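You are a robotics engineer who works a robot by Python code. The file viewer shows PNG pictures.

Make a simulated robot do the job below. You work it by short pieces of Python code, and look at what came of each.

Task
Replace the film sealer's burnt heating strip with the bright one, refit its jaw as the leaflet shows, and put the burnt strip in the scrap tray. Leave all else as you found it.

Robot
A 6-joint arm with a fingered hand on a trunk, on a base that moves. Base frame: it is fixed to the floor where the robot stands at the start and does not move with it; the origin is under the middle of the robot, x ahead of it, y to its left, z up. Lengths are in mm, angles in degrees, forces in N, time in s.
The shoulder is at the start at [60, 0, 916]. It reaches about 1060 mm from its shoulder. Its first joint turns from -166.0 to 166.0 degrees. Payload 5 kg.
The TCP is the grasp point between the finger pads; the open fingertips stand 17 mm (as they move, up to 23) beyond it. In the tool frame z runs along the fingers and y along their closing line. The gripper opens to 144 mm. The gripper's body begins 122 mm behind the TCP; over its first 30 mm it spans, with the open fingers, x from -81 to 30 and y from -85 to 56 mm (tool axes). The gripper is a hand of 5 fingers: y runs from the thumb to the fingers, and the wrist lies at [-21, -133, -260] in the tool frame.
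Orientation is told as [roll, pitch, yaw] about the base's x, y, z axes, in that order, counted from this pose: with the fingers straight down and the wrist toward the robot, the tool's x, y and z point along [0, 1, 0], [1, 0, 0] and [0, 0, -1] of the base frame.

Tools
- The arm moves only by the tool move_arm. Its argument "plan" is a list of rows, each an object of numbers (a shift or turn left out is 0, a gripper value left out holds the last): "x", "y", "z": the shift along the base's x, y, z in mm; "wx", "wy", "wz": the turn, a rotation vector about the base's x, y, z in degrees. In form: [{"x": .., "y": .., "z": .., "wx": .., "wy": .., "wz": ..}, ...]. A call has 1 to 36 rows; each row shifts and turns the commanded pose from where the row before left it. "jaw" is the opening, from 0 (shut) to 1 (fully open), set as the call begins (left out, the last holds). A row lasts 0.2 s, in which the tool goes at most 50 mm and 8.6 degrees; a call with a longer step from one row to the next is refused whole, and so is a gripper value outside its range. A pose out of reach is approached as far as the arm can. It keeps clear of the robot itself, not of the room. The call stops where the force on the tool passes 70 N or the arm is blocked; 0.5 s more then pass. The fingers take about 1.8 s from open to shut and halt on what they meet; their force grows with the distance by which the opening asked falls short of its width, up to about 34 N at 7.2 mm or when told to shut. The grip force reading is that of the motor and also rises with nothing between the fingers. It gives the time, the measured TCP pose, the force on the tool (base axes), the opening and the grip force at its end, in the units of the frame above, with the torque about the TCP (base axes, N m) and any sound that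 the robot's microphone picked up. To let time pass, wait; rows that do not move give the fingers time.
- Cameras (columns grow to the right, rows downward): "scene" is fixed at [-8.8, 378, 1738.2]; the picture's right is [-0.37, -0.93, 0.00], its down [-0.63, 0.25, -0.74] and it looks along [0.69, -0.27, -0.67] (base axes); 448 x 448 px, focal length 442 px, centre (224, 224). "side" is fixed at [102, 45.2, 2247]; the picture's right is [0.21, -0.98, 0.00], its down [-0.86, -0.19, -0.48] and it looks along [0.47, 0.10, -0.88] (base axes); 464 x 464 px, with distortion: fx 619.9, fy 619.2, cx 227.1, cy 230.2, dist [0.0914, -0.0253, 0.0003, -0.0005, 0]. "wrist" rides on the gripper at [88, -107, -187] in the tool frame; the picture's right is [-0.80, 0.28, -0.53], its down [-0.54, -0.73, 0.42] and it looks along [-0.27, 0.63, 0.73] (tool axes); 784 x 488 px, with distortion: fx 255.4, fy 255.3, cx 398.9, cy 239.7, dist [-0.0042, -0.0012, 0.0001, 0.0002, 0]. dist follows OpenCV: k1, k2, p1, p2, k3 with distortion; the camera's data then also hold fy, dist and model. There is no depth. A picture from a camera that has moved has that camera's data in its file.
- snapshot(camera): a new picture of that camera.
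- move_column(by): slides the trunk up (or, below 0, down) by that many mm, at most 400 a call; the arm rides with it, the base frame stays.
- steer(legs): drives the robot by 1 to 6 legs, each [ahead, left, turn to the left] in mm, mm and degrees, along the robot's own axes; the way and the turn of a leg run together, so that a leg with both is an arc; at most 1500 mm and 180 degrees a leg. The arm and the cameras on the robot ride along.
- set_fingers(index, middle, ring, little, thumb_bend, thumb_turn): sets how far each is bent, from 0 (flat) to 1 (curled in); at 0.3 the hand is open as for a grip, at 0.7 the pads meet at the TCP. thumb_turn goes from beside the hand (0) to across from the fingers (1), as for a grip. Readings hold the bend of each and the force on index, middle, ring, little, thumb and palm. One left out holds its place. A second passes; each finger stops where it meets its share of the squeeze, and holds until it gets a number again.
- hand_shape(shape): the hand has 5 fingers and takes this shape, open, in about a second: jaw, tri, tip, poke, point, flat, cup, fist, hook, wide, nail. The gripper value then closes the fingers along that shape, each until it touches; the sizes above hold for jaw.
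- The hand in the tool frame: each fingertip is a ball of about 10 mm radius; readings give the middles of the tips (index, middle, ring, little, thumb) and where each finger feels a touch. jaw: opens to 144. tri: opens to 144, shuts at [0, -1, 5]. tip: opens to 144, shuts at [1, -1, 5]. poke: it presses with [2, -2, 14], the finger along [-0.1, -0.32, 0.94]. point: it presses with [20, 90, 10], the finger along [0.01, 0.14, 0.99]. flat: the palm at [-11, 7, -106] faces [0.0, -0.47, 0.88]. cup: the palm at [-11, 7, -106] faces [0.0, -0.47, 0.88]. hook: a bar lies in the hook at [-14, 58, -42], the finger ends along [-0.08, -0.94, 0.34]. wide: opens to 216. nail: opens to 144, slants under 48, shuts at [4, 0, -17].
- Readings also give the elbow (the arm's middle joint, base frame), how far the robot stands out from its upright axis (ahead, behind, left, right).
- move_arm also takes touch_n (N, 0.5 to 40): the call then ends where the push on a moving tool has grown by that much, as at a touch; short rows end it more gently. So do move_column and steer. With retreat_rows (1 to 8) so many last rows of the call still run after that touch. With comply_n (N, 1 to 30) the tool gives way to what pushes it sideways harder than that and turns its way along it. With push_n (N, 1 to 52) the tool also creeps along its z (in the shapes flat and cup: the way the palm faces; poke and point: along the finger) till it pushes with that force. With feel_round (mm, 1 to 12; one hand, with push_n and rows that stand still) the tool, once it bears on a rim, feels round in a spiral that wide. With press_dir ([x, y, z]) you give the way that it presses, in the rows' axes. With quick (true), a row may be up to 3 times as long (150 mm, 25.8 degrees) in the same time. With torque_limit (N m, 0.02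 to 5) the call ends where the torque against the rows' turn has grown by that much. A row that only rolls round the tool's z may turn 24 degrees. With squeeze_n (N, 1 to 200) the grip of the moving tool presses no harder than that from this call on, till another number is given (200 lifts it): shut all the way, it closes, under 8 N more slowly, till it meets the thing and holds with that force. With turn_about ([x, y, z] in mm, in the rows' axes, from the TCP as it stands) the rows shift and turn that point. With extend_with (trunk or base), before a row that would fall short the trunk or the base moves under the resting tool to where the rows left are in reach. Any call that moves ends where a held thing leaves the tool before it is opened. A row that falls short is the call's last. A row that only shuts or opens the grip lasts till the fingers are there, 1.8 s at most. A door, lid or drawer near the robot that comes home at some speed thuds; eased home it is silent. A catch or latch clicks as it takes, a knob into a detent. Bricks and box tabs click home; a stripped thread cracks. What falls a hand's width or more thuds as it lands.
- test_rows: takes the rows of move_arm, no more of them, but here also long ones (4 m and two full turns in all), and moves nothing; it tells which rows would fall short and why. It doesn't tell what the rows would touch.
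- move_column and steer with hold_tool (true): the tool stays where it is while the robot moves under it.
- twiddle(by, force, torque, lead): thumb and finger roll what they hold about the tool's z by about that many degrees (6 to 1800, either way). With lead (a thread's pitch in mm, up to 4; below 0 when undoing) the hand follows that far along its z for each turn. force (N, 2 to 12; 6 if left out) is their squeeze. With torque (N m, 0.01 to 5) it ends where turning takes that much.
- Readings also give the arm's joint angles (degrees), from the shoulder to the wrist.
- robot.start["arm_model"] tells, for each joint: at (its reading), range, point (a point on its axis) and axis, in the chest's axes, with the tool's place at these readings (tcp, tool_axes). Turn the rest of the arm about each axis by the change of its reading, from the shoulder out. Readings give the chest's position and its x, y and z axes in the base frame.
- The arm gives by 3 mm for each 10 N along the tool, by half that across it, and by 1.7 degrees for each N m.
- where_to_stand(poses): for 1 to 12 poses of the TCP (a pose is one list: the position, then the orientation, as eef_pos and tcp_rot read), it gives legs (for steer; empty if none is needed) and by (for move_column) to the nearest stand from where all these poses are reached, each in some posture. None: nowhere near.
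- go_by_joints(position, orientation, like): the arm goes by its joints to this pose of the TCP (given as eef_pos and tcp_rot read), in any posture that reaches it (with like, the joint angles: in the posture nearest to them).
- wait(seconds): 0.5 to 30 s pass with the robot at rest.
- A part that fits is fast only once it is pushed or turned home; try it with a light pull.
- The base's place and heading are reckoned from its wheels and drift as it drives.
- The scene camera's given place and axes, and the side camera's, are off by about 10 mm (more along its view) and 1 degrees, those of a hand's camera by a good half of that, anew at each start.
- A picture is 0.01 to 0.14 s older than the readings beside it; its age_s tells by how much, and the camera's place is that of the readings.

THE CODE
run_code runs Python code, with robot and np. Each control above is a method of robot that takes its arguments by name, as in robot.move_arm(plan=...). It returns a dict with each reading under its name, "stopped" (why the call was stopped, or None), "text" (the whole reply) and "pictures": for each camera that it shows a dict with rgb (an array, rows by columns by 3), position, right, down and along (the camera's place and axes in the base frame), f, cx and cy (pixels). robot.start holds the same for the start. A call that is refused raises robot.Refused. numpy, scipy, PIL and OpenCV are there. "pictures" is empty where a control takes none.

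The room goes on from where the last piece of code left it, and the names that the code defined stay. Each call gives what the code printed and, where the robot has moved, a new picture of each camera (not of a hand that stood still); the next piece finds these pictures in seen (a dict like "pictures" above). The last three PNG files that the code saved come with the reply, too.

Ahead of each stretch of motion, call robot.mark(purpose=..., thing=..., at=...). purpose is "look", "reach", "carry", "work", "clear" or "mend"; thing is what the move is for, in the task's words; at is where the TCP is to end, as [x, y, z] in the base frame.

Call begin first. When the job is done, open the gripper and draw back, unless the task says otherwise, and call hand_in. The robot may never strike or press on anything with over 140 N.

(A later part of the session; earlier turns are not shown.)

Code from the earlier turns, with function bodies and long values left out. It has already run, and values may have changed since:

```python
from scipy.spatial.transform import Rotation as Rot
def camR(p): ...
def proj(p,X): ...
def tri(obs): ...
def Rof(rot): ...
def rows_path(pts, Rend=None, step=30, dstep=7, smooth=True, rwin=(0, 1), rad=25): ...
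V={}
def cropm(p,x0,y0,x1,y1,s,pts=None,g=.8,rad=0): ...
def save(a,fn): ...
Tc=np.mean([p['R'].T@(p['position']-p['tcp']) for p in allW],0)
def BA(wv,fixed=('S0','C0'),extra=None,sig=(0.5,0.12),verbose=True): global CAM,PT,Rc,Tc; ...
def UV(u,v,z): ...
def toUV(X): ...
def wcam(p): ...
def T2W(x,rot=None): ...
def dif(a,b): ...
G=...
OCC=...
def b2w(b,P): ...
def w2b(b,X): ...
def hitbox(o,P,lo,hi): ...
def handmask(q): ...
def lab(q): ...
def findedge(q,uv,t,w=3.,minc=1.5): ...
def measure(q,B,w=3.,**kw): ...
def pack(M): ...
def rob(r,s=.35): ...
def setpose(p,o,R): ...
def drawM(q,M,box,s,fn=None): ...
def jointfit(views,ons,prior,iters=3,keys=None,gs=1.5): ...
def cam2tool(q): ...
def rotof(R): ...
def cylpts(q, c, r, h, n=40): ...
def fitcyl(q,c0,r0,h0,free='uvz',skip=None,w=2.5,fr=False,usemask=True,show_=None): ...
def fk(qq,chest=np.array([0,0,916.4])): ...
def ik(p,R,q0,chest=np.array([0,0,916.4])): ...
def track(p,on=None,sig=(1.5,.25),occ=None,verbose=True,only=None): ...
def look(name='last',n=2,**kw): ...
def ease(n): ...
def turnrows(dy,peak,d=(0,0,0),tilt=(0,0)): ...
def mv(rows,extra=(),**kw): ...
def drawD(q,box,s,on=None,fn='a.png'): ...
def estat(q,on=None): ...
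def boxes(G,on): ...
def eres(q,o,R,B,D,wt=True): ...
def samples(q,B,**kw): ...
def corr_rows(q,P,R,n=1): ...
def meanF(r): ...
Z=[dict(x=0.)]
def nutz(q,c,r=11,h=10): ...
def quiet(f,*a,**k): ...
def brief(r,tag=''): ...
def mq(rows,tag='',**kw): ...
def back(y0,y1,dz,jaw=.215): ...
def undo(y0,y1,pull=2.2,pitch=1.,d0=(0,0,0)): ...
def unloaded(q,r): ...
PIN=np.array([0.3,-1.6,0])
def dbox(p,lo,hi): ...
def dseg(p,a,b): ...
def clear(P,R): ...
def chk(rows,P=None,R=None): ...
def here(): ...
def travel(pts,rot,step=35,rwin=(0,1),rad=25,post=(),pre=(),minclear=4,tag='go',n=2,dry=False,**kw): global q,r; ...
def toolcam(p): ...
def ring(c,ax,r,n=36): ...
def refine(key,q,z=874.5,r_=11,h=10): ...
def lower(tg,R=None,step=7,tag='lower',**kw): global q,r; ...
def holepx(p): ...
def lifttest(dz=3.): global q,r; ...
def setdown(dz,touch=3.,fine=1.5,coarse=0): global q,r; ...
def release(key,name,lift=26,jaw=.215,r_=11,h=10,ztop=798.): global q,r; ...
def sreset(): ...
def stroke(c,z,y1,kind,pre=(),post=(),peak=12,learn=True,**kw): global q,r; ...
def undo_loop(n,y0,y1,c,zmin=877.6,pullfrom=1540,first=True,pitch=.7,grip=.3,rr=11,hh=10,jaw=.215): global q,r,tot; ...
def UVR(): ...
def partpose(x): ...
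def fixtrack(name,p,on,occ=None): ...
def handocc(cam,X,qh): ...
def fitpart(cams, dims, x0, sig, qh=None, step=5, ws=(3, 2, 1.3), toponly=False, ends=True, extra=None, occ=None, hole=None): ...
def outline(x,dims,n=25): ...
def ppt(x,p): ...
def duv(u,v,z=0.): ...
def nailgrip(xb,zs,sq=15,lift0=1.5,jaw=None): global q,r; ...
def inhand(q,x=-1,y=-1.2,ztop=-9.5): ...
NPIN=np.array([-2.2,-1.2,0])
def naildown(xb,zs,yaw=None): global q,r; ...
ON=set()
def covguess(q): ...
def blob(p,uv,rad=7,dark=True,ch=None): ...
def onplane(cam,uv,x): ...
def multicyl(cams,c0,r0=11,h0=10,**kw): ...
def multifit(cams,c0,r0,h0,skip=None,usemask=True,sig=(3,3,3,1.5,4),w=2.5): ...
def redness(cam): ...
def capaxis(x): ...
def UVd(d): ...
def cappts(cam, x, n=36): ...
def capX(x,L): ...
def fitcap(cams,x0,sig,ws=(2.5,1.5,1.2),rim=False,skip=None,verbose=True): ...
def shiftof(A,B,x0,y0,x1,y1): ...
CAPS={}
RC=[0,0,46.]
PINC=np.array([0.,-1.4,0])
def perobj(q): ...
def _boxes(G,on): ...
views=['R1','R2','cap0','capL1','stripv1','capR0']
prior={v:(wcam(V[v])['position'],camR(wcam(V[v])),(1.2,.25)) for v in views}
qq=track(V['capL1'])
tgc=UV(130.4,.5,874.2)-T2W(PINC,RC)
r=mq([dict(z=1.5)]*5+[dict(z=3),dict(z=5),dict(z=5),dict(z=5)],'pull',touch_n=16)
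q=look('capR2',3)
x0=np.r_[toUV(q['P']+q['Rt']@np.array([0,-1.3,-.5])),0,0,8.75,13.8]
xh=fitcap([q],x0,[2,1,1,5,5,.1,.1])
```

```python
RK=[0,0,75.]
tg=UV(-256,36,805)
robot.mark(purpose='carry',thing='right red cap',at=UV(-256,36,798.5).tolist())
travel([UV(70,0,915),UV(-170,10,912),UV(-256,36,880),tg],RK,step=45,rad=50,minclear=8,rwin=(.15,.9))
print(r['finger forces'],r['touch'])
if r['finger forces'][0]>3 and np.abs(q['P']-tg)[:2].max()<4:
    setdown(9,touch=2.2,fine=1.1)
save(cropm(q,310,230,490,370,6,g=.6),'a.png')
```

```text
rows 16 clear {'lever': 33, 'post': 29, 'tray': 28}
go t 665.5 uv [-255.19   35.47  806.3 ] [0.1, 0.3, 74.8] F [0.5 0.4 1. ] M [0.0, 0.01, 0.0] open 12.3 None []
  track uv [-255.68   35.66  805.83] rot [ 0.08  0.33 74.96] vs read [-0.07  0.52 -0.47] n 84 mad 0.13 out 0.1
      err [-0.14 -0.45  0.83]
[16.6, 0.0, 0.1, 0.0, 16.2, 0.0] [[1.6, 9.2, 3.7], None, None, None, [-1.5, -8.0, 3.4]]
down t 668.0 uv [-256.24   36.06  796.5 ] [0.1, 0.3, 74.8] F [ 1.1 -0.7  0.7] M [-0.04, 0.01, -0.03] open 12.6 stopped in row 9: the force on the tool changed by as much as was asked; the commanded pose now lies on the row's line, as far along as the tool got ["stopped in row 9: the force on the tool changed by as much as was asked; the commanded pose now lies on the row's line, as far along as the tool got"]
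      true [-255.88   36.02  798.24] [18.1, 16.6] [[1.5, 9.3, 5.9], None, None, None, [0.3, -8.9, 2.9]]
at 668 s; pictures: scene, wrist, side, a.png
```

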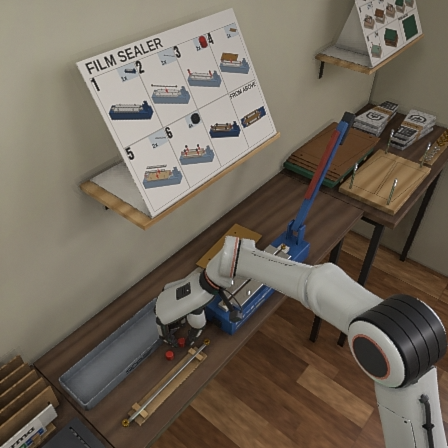

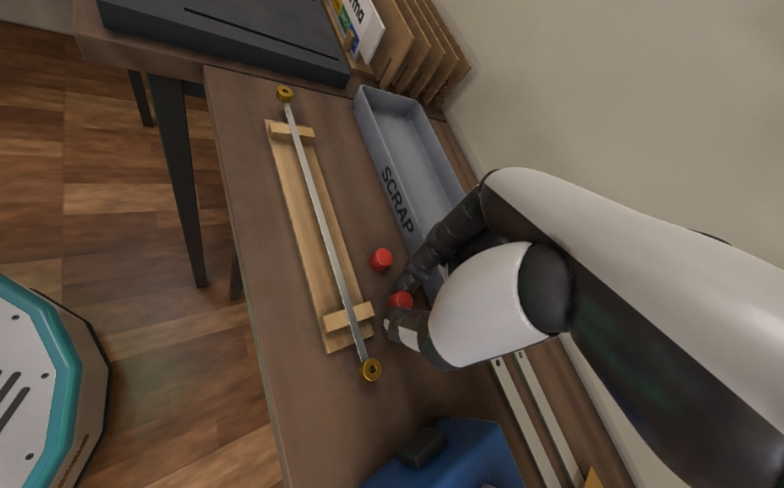

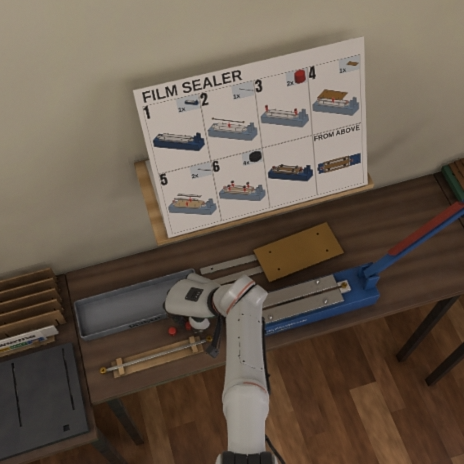

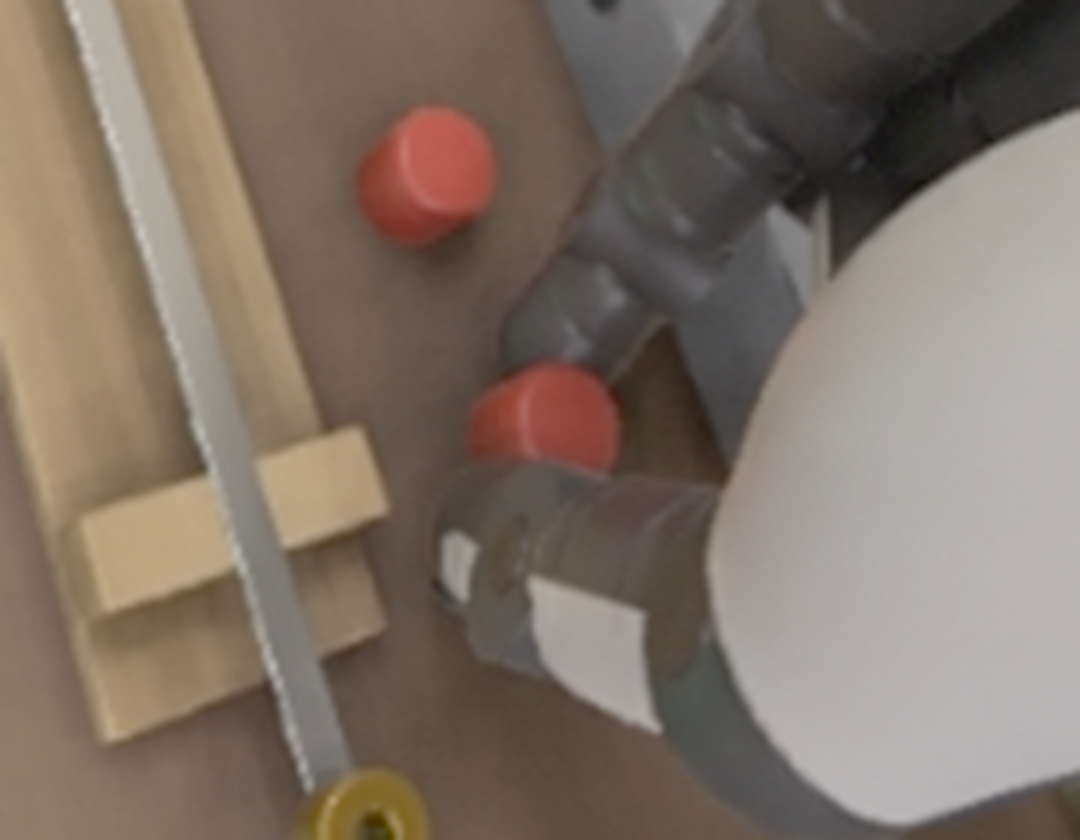

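```python
q=look('stripv3',5)
P0=q['P']+q['Rt']@np.array([0,-.6,0])
robot.mark(purpose='clear',thing='right red cap',at=(q['P']+[0,0,28]).tolist())
r=mq([dict(z=.3)]+Z*2+[dict(z=4),dict(z=11),dict(z=13)],'release',jaw=.19);q=look('relcapR',3)
x=np.r_[toUV(P0)[:2],797,0,0,8.75,13.8]
CAPS['R']=fitcap([q],x,[3,3,.3,.01,.01,.1,.1]);CAPS['L']=fitcap([q,CAM['stripv3'],CAM['capR2']],CAPS['L'],[3,3,2,.01,.01,.1,.1])
save(cropm(q,330,230,470,360,7,proj(q,capX(CAPS['R'],cappts(q,CAPS['R']))[0]),g=.6),'a.png')
qs=track(V['stripv1']);CAM['stripv1']=qs
def ruler(u,v,z0,z1,st=2): return np.array([UV(u,v,z) for z in np.arange(z0,z1+.1,st)])
a=cropm(qs,560,405,620,455,14,proj(qs,ruler(-130,.4,850,870)),g=.6)
qr=CAM['capR1'];b=cropm(qr,160,65,220,115,14,proj(qr,ruler(-130,.4,850,870)),g=.6)
save(np.hstack([a,b]),'b.png')
```

```text
track uv [-255.68   36.01  798.25] rot [ 0.05  0.28 74.96] vs read [ 0.23 -0.51  1.75] n 81 mad 0.11 out 0.05
release t 670.5 uv [-256.96   36.81  825.7 ] [0.1, 0.3, 74.8] F [0.  0.2 0. ] M [-0.05, 0.04, 0.01] open 27.5 None []
  track uv [-257.24   36.35  825.89] rot [-0.08  0.33 74.91] vs read [-0.54  0.02  0.19] n 81 mad 0.07 out 0.06
  cap [-256.64   33.86  796.94    0.     -0.      8.65   13.77] [(35, np.float64(0.16))]
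  cap [-299.38   34.32  795.48    0.     -0.      8.6    13.78] [(47, np.float64(0.69)), (48, np.float64(0.2)), (49, np.float64(0.16))]
  track uv [-299.79   38.77  806.65] rot [-0.23  0.07 29.27] vs read [-0.42 -0.67 -1.45] n 122 mad 0.18 out 0.09
at 670 s; pictures: scene, wrist, side, a.png, b.png
```

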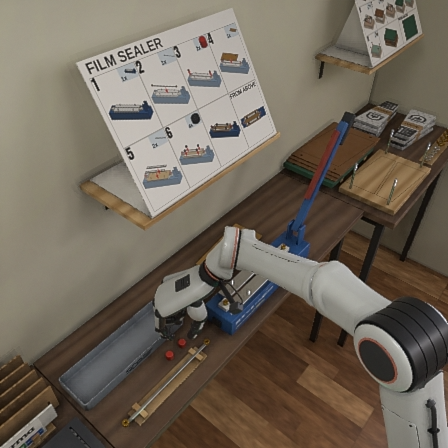

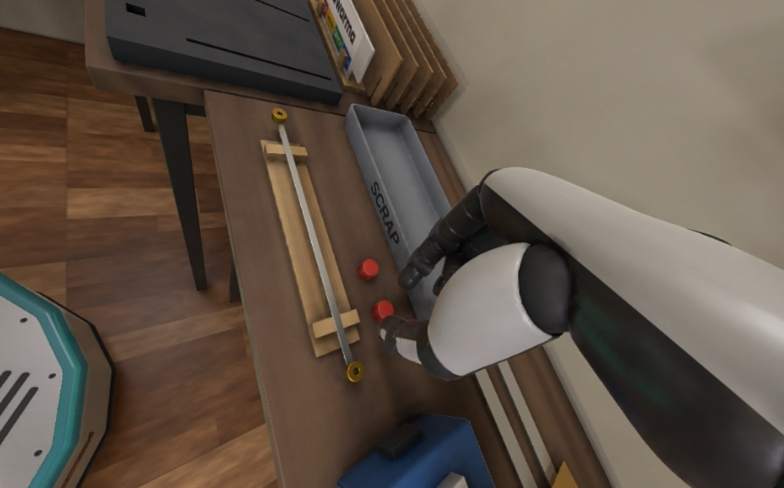

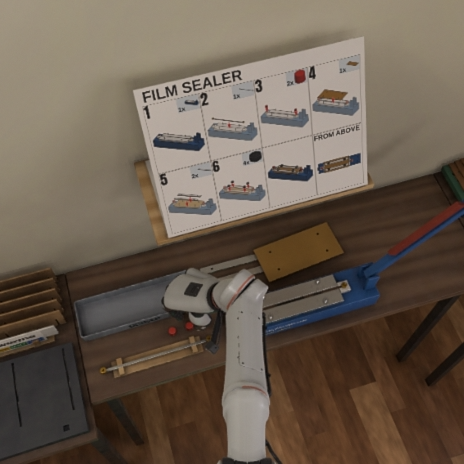

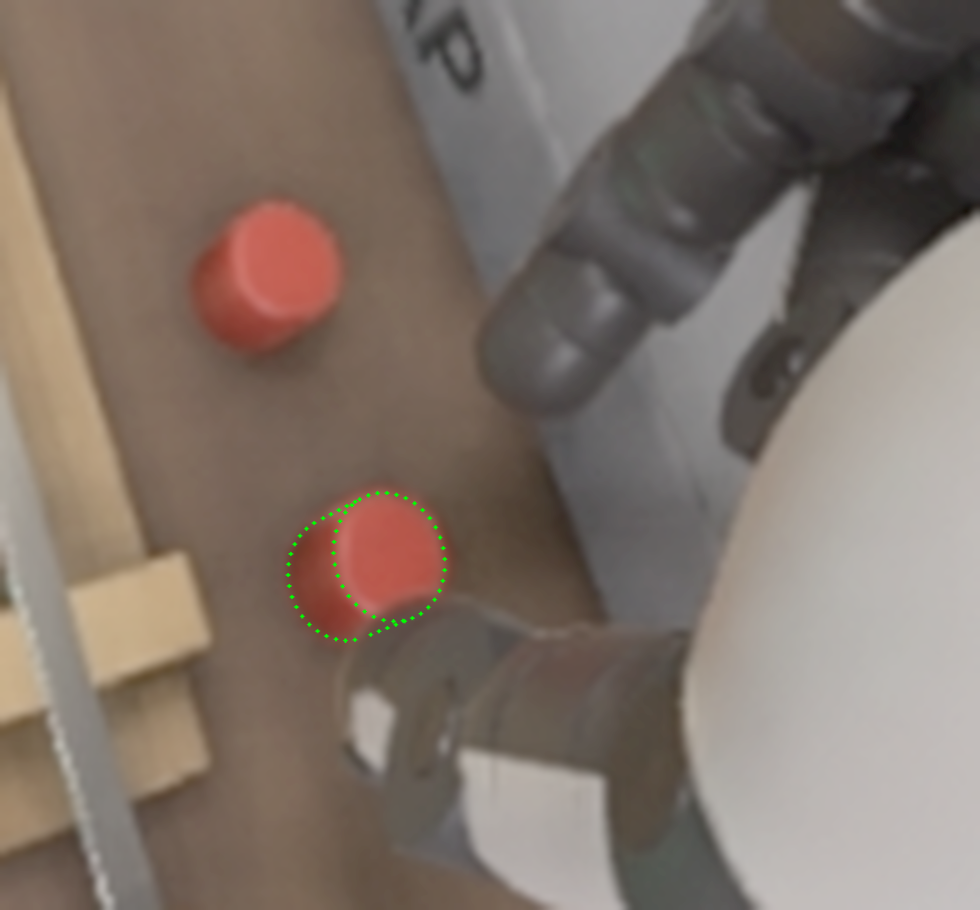

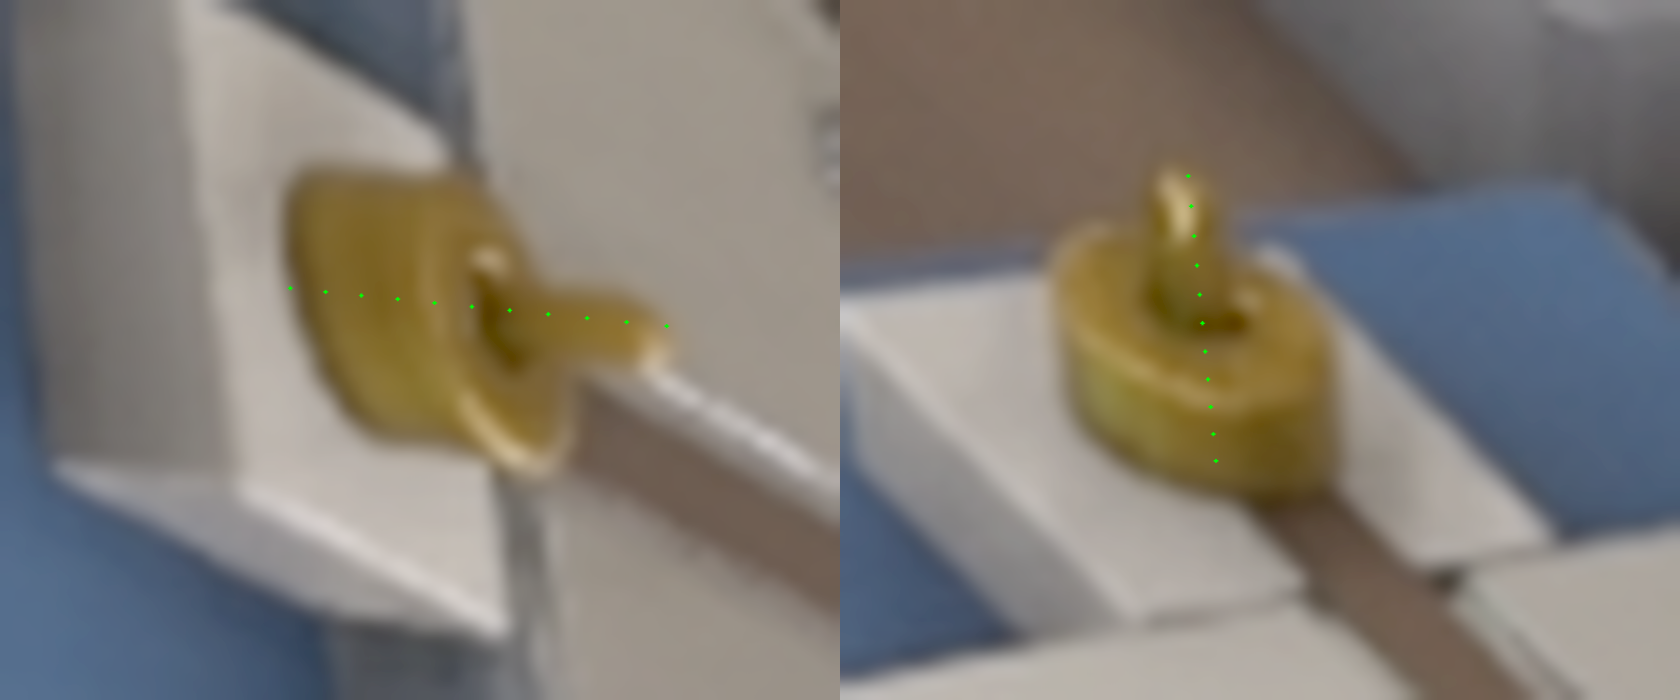

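```python
OCC.pop('capL',None);OCC.pop('capR',None);OCC['eyeL']=([-139,-9,849],[-121,9,871]);OCC['eyeR']=([121,-9,849],[139,9,871])
vs=[CAM[k] for k in('stripv1','capR1','capR2','capR0','capL1')]
ex=fitcap(vs,[-130,.3,860.5,0,0,8,8],[2,2,2,.01,.01,1,2])
ims=[]
for c in vs[:2]+vs[4:]:
    p=proj(c,UV(-130,0,858)).astype(int);ims.append(cropm(c,p[0]-22,p[1]-22,p[0]+22,p[1]+22,12,proj(c,capX(ex,cappts(c,ex))[0]),g=.6))
save(np.hstack(ims),'a.png')
vb=[CAM[k] for k in('stripv1','stripv2','stripv3','relcapL','relcapR','capR0','capL1')]
eb1=fitcap(vb,[-220,-14,804.5,0,0,8,8],[2,2,2,.01,.01,1,2])
eb0=fitcap(vb[:5],[-480,-14,804.5,0,0,8,8],[2,2,2,.01,.01,1,2])
# terminal corners
c1,c2=CAM['stripv1'],CAM['capR1']
f1=lambda x,y:(560+(x+.5)/14-.5,405+(y+.5)/14-.5);f2=lambda x,y:(160+(x-840+.5)/14-.5,65+(y+.5)/14-.5)
for a_,b_ in (((243,487),(848,312)),((503,632),(1135,615))):
    X,e=tri([(c1,f1(*a_)),(c2,f2(*b_))]);print(toUV(X),e)
X,e=tri([(c1,f1(672,345)),(c2,f2(1175,165))]);print('post top',toUV(X),e)
```

```text
cap [-129.75   -0.06  860.78    0.     -0.      6.8     7.47] [(47, np.float64(0.19)), (47, np.float64(0.11)), (47, np.float64(0.11)), (48, np.float64(0.12)), (27, np.float64(0.34))]
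  cap [-219.56  -14.86  805.18    0.     -0.      6.87    6.94] [(46, np.float64(0.37)), (41, np.float64(0.2)), (17, np.float64(0.49)), (14, np.float64(0.77)), (34, np.float64(0.19)), (44, np.float64(0.34)), (39, np.float64(0.54))]
  cap [-478.93  -15.1   806.33   -0.      0.      6.48    8.36] [(41, np.float64(0.26)), (46, np.float64(0.36)), (48, np.float64(0.23)), (49, np.float64(0.18)), (45, np.float64(0.18))]
[-141.67  -12.25  852.53] [array([ 0.05, -0.15]), array([-0.14,  0.07])]
[-117.47  -12.59  852.71] [array([ 0.02, -0.07]), array([-0.06,  0.03])]
post top [-130.26   -0.33  870.39] [array([ 0.16, -0.34]), array([-0.31,  0.18])]
at 670 s; pictures: a.png
```

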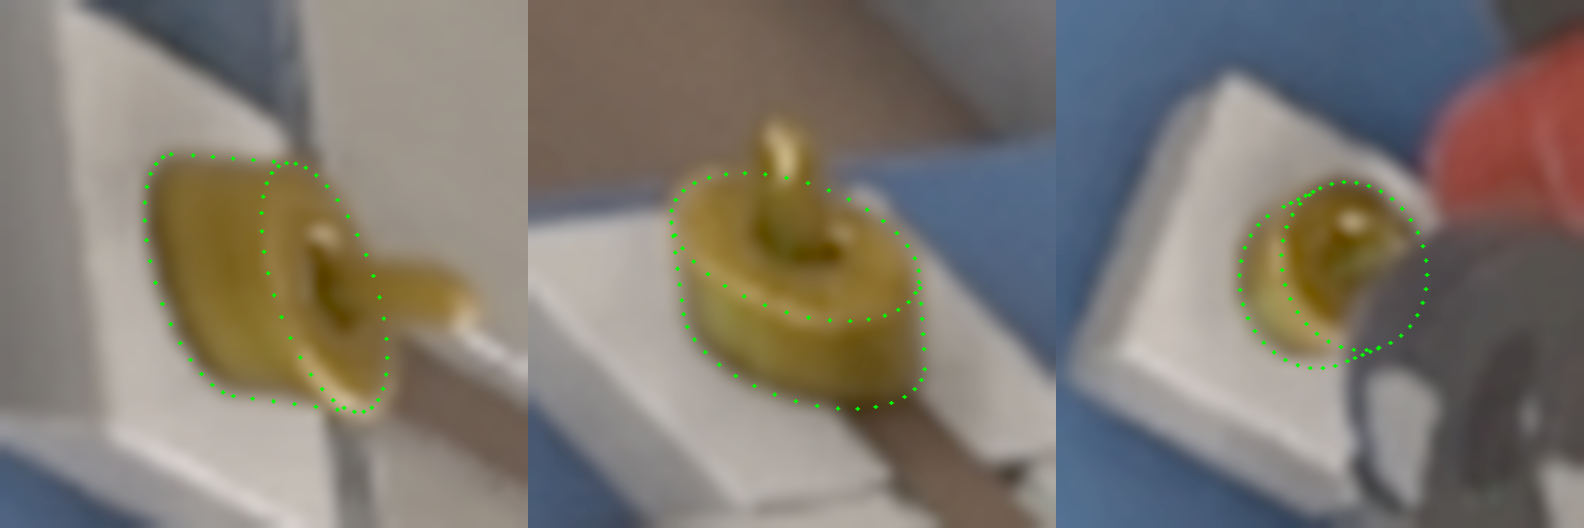

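```python
for k in V:
    if k[0] in 'BN' and 'tips' in V[k]: print(k,V[k]['open'],V[k]['tips'][[0,4]].tolist(),toUV(V[k]['tcp']))
ims=[cropm(V[k],360,240,480,350,6,g=.55) for k in('N1','B1','B2','B3')]
save(np.vstack([np.hstack(ims[:2]),np.hstack(ims[2:])]),'a.png')
def treach(P,rot):
    d=np.array(P)-r['eef_pos'];w_=Rot.from_matrix(Rof(rot)@Rof(r['tcp_rot']).T).as_rotvec(degrees=True)
    t=robot.test_rows(plan=[dict(z=80),dict(x=d[0],y=d[1],z=d[2]-80,wx=w_[0],wy=w_[1],wz=w_[2])]);return t['text'][:330].replace('\n',' | ')
for y in (119.25,-60.75):
    for p in (UV(-130,0,850),UV(-490,124,800)): print(y,toUV(p),treach(p,[0,0,y]))
# thickness of the bright strip
a=cropm(CAM['stripv3'],310,290,390,390,9,g=.6);b=cropm(CAM['stripv1'],130,230,230,310,9,g=.6)
save(a,'b.png');save(b,'c.png')
```

```text
N1 34.3 [[2.7, 24.8, -15.7], [3.0, -28.6, -18.7]] [  0.03  27.44 885.9 ]
B1 9.9 [[4.1, 15.2, -14.4], [2.8, -19.3, -16.8]] [  4.33  27.55 873.4 ]
B2 10.2 [[4.2, 13.3, -16.4], [2.7, -19.2, -17.6]] [  4.59  25.35 857.9 ]
B3 9.0 [[3.7, 14.0, -15.2], [4.0, -18.9, -16.7]] [ -2.62  29.27 856.2 ]
B4 9.0 [[3.7, 14.0, -15.2], [4.0, -18.9, -16.7]] [ -2.59  29.94 880.1 ]
B5 26.8 [[2.9, 23.8, -16.5], [2.1, -24.7, -17.2]] [-88.92 172.73 802.7 ]
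B6 26.7 [[2.9, 23.8, -16.5], [2.1, -24.7, -17.2]] [ -0.25 -26.27 861.9 ]
B7 8.1 [[4.0, 14.0, -15.3], [3.7, -18.7, -16.7]] [ -4.15 -22.59 877.5 ]
B8 8.1 [[4.0, 14.0, -15.3], [3.7, -18.7, -16.7]] [ -5.98 -24.21 891.7 ]
B9 24.1 [[2.7, 22.6, -16.0], [2.9, -24.3, -17.9]] [-99.06 128.43 806.2 ]
119.25 [-130.   -0.  850.] every row is in reach | fingertips at the last pose, as now bent (base frame): [[624.0, 133.0, 844.0], [648.0, 113.0, 917.0], [671.0, 120.0, 929.0], [686.0, 126.0, 938.0], [648.0, 90.0, 846.0]]
119.25 [-490.  124.  800.] every row is in reach | fingertips at the last pose, as now bent (base frame): [[556.0, 508.0, 794.0], [581.0, 488.0, 867.0], [603.0, 495.0, 879.0], [618.0, 501.0, 888.0], [580.0, 465.0, 796.0]]
-60.75 [-130.   -0.  850.] every row is in reach | fingertips at the last pose, as now bent (base frame): [[647.0, 91.0, 844.0], [622.0, 111.0, 917.0], [600.0, 104.0, 929.0], [585.0, 98.0, 938.0], [623.0, 134.0, 846.0]]
-60.75 [-490.  124.  800.] every row is in reach | fingertips at the last pose, as now bent (base frame): [[579.0, 466.0, 794.0], [555.0, 485.0, 867.0], [532.0, 478.0, 879.0], [517.0, 472.0, 888.0], [556.0, 509.0, 796.0]]
at 670 s; pictures: scene, wrist, side, a.png, b.png, c.png
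```

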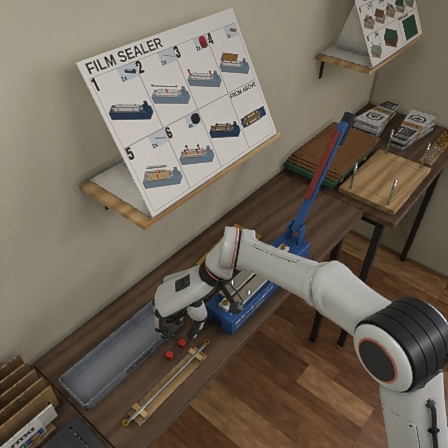

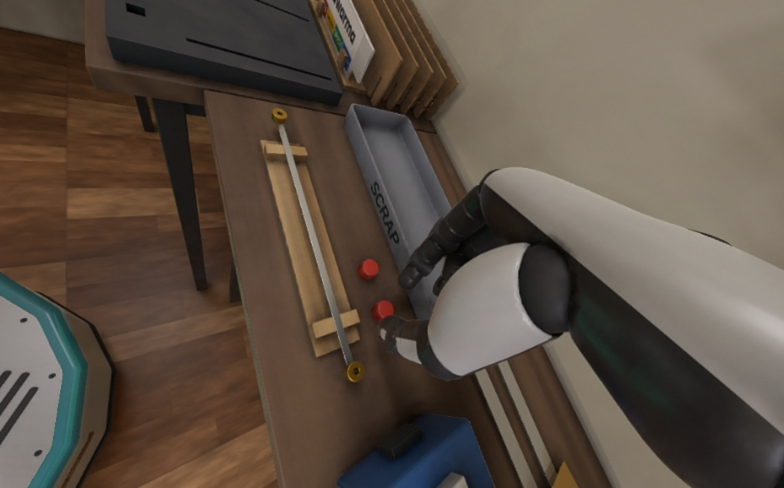

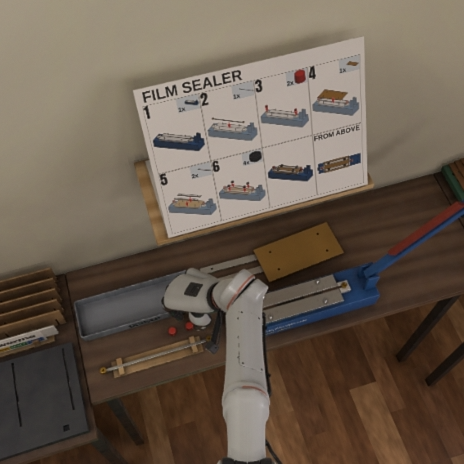

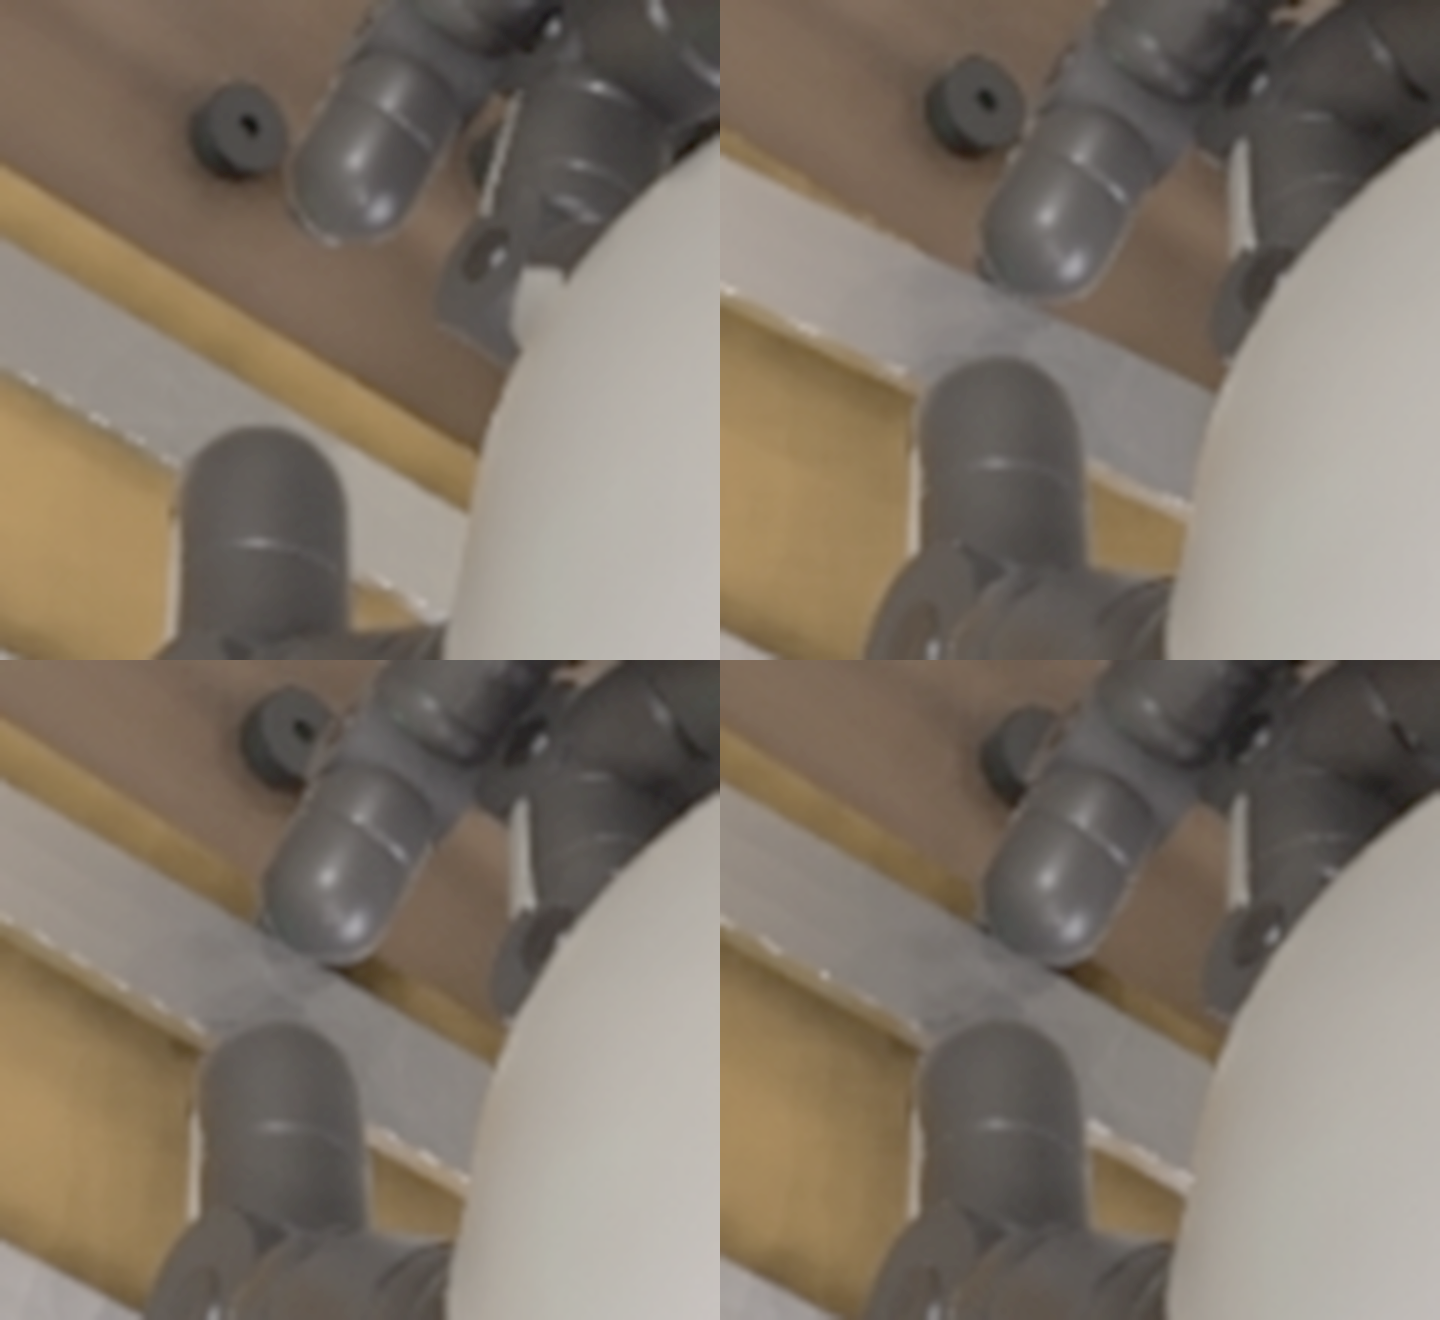

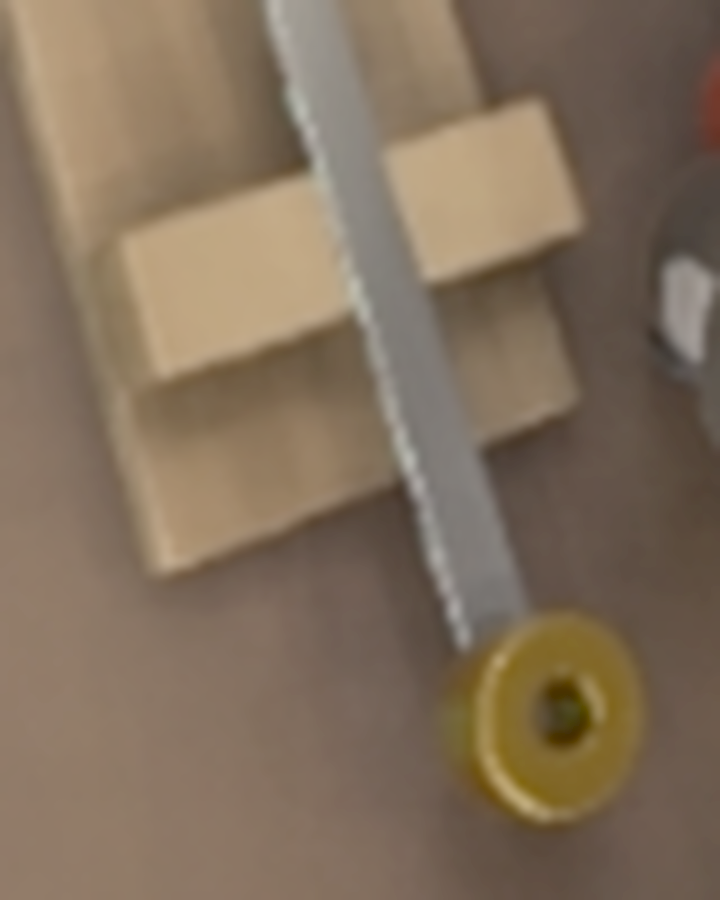

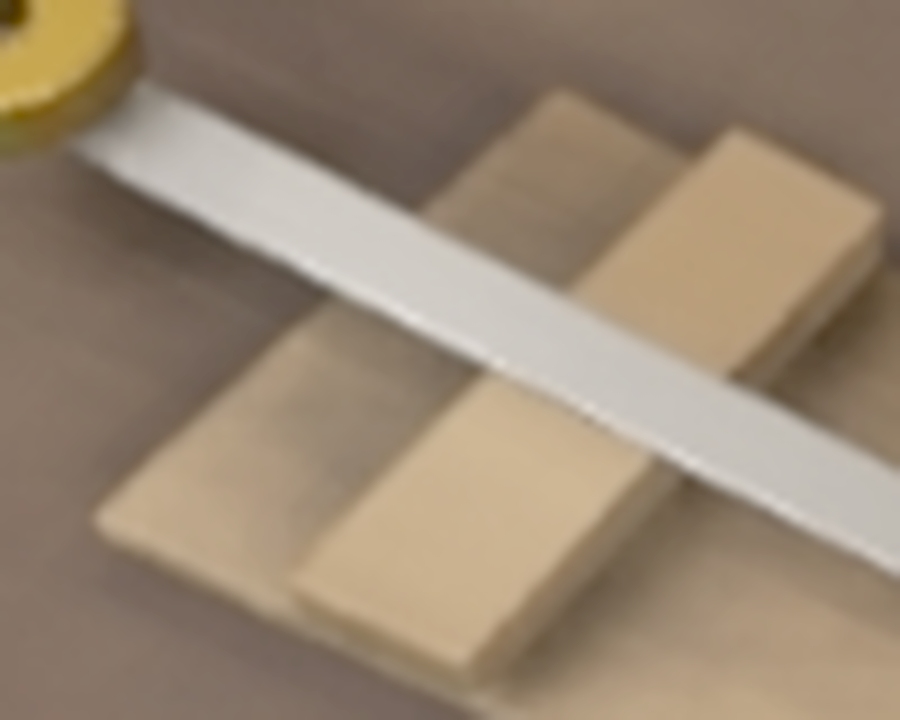

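```python
am=robot.start['arm_model'];print(am)
print(r['joint angles'],r['elbow'],toUV(r['elbow']),r['chest position'])
for yaw in (104,112,119.25):
  for lean in (0,8,15):
    R=Rot.from_rotvec(UVd([lean,0,0]),degrees=True).as_matrix()@Rof([0,0,yaw])
    P=UV(-130,0,849);print(yaw,lean,toUV(P+R@[-21,-133,-260]),{k:round(v) for k,v in clear(P,R).items() if v<45},{k:round(v) for k,v in clear(P+[0,0,40],R).items() if v<45})
```

```text
{'at': [8.92, -16.65, 0.0, 113.91, -6.89, 54.01, -26.57], 'range': [[-164.0, 164.0], [-84.0, 118.0], [0.0, 0.0], [2.0, 147.0], [-164.0, 164.0], [-164.0, 164.0], [-172.0, 172.0]], 'point': [[59.7, -0.2, -171.4], [59.6, -0.3, 0.3], [29.6, 4.4, 101.9], [-3.6, 9.5, 350.4], [130.0, -11.5, 372.6], [403.4, -54.3, 337.5], [445.5, -54.3, 281.6]], 'axis': [[0.0004, 0.0003, -1.0], [0.155, 0.9879, 0.0004], [0.0, 0.0, 0.0], [0.155, 0.9879, 0.0004], [0.98, -0.1537, -0.1261], [0.6105, 0.7745, -0.1658], [0.6022, 0.0002, -0.7983]], 'slides': [False, False, False, False, False, False, False], 'tcp': [536.8, -33.0, 77.3], 'tool_axes': [[0.0, 1.0, 0.0003], [1.0, 0.0, 0.0005], [0.0005, 0.0003, -1.0]]}
[-11.5, 19.8, 0.0, 96.7, 25.0, 62.4, -102.9] [210.4, 29.1, 1235.4] [-263.78 -412.1  1235.4 ] [0.8, 0.7, 914.8]
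104 0 [   3.84  -14.72 1109.  ] {'shelf': 32, 'sealer': 24, 'jaw': 8} {'shelf': 18, 'leaf': 33}
104 8 [   3.84  -50.76 1104.42] {'sealer': 22, 'jaw': 6} {}
104 15 [   3.84  -81.51 1096.33] {'sealer': 19, 'jaw': 3} {'jaw': 43}
112 0 [   4.59    4.05 1109.  ] {'shelf': 17, 'leaf': 40, 'sealer': 24, 'jaw': 8} {'shelf': 0, 'leaf': 16}
112 8 [   4.59  -32.18 1107.03] {'sealer': 23, 'jaw': 7} {'shelf': 36}
112 15 [   4.59  -63.38 1101.19] {'sealer': 21, 'jaw': 5} {}
119.25 0 [   3.   21. 1109.] {'shelf': 4, 'leaf': 29, 'sealer': 24, 'jaw': 8} {'shelf': -17, 'leaf': 1}
119.25 8 [   3.    -15.39 1109.39] {'shelf': 33, 'sealer': 24, 'jaw': 8} {'shelf': 19, 'leaf': 34}
119.25 15 [   3.    -47.01 1105.58] {'sealer': 23, 'jaw': 7} {}
at 670 s; pictures: none, as the robot has not moved
```

```python
ch=np.array(r['chest position'])
def Rlean(yaw,lean): return Rot.from_rotvec(UVd([lean,0,0]),degrees=True).as_matrix()@Rof([0,0,yaw])
qq=np.array(r['joint angles'])
for P,yaw,lean in ((UV(-200,15,900),95,4),(UV(-130,0,890),119.25,8),(UV(-130,0,849),119.25,8),(UV(-130,0,849),119.25,0),(UV(-130,0,849),112,5),(UV(-300,30,900),119.25,8),(UV(-480,120,860),119.25,8),(UV(-480,120,800),119.25,8)):
    qq,c_=ik(P,Rlean(yaw,lean),qq,ch);_,_,pts=fk(qq,ch);print(toUV(P),yaw,lean,qq.round(0),round(c_,3),[toUV(p).round(0).tolist() for p in pts[3:]])
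```

```text
[-200.   15.  900.] 95 4 [  -4.   22.    0.   84.   14.   90. -129.] 0.0 [[-241.0, -406.0, 1230.0], [-183.0, -282.0, 1232.0], [-70.0, -38.0, 1157.0], [-108.0, -17.0, 1103.0]]
[-130.   -0.  890.] 119.25 8 [   1.   31.    0.   71.   -2.  113. -163.] 0.0 [[-203.0, -369.0, 1197.0], [-134.0, -251.0, 1208.0], [3.0, -15.0, 1151.0], [-39.0, -7.0, 1095.0]]
[-130.   -0.  849.] 119.25 8 [   1.   33.    0.   75.    1.  107. -163.] 0.0 [[-200.0, -364.0, 1192.0], [-131.0, -246.0, 1191.0], [3.0, -15.0, 1110.0], [-39.0, -7.0, 1054.0]]
[-130.   -0.  849.] 119.25 0 [  -1.   38.    0.   65.   -7.  117. -160.] 0.0 [[-192.0, -337.0, 1168.0], [-126.0, -217.0, 1175.0], [3.0, 21.0, 1109.0], [-39.0, 21.0, 1053.0]]
[-130.   -0.  849.] 112 5 [   1.   32.    0.   75.    3.  104. -155.] 0.0 [[-200.0, -366.0, 1194.0], [-130.0, -248.0, 1192.0], [5.0, -18.0, 1109.0], [-37.0, -8.0, 1053.0]]
[-300.   30.  900.] 119.25 8 [ -15.   25.    0.   79.    8.   98. -144.] 0.0 [[-267.0, -380.0, 1221.0], [-233.0, -248.0, 1227.0], [-167.0, 15.0, 1161.0], [-209.0, 23.0, 1105.0]]
[-480.  120.  860.] 119.25 8 [ -32.   39.    0.   63.   14.   86. -125.] 0.0 [[-325.0, -304.0, 1165.0], [-332.0, -168.0, 1177.0], [-347.0, 105.0, 1121.0], [-389.0, 113.0, 1065.0]]
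[-480.  120.  800.] 119.25 8 [ -32.   41.    0.   68.   18.   79. -127.] 0.0 [[-326.0, -296.0, 1156.0], [-333.0, -159.0, 1151.0], [-347.0, 105.0, 1061.0], [-389.0, 113.0, 1005.0]]
at 670 s; pictures: none, as the robot has not moved
```

```python
ims=[]
for k in ('B3','B7','B9','N1'):
    tc=toolcam(V[k]);F=np.diag([1.,-1,-1]);tp=V[k]['tips'][[0,4]]
    pts=[]
    for t_ in tp:
        d=t_-Tc;d/=np.linalg.norm(d);e1=np.cross(d,[0,0,1]);e1/=np.linalg.norm(e1);e2=np.cross(d,e1)
        pts+=[t_]+[t_+9*(np.cos(a)*e1+np.sin(a)*e2) for a in np.linspace(0,6.28,20)]
    ims.append(cropm(V[k],380,255,450,335,9,proj(tc,np.array(pts)@F),g=.55))
save(np.vstack([np.hstack(ims[:2]),np.hstack(ims[2:])]),'a.png')
print(NPIN,PIN)
```

```text
[-2.2 -1.2  0. ] [ 0.3 -1.6  0. ]
at 670 s; pictures: a.png
```

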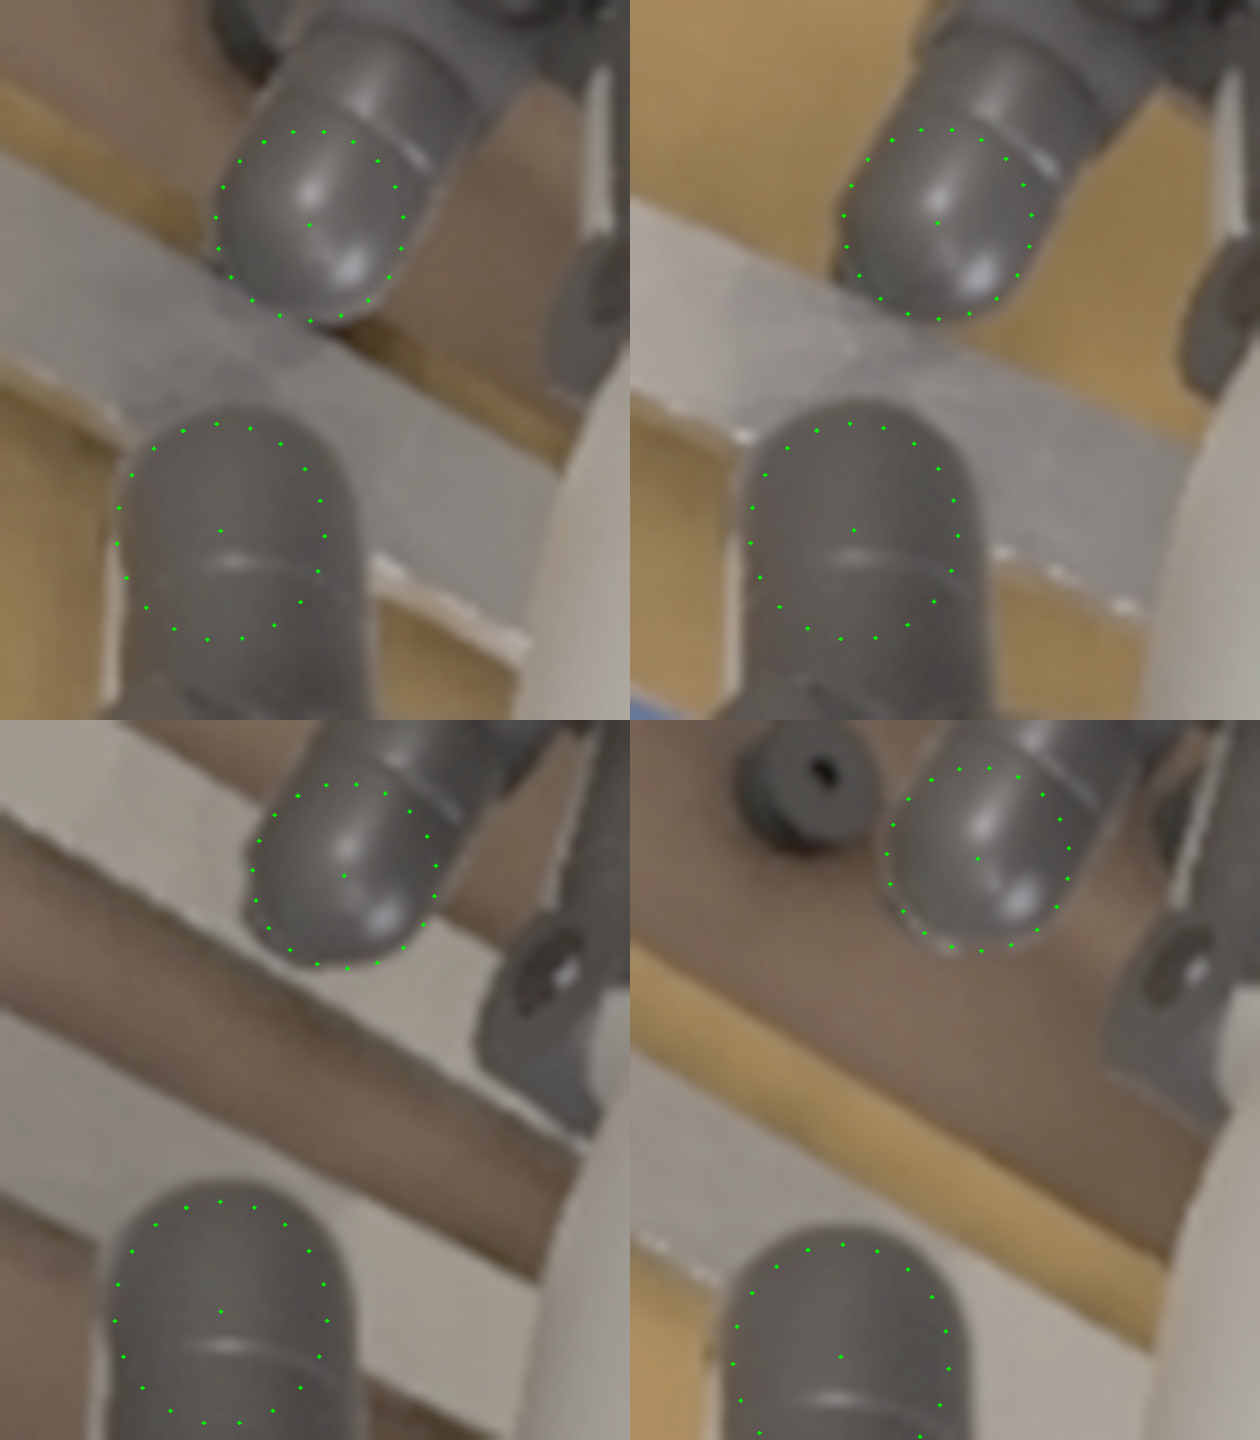

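```python
EPIN=np.array([2.7,-1.6,-6.6])     # point between the nail edges, tool frame
RE=Rlean(119.25,7)
eL=np.array([-129.8,0.,855.])
tge=UV(*eL)-RE@EPIN
robot.mark(purpose='reach',thing='burnt heating strip',at=tge.tolist())
here();rows=rows_path([UV(-250,33,870),UV(-222,24,896)],Rlean(90,2),35);print(chk(rows));r=mq(rows,'up')
r=robot.hand_shape(shape='nail');q=look(verbose=True)
travel([UV(-165,6,900),tge+[0,0,24]],RE,step=25,minclear=8,jaw=24/144,post=Z*1,n=4)
print(r['fingertips'],r['joint angles'])
xe=fitcap([q],[-129.8,0,860.7,0,0,6.9,7.8],[2,2,.3,.01,.01,.1,.1])
save(cropm(q,330,230,490,360,7,proj(q,capX(xe,cappts(q,xe))[0]),g=.6),'a.png')
```

```text
{'shelf': 35}
up t 671.6 uv [-219.84   24.5   896.4 ] [-1.8, -1.0, 89.7] F [-1.1 -0.8  1.4] M [0.03, 0.02, 0.0] open 27.5 None []
  track uv [-222.09   24.12  895.84] rot [-1.69 -0.82 89.74] vs read [-1.43  1.78 -0.56] n 124 mad 0.1 out 0.03
rows 7 clear {'shelf': 15, 'leaf': 33, 'jaw': 32}
go t 676.5 uv [-128.93    2.24  873.7 ] [-6.8, -0.2, 119.4] F [-0.7 -0.4  0. ] M [0.0, -0.04, -0.02] open 30.7 None []
  track uv [-130.06    2.2   872.97] rot [ -6.91  -0.18 119.43] vs read [-0.59  0.96 -0.73] n 128 mad 0.14 out 0.03
      err [-0.46 -1.8   0.19]
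[[4.4, 23.6, -15.3], [-11.4, -5.0, -66.8], [-35.0, -9.1, -79.1], [-51.2, -11.7, -87.8], [2.7, -25.7, -16.6]] [0.7, 32.9, 0.0, 70.4, -1.8, 112.0, -162.7]
  cap [-129.52    0.6   860.68   -0.      0.      6.83    7.8 ] [(39, np.float64(0.21))]
at 677 s; pictures: scene, wrist, side, a.png
```

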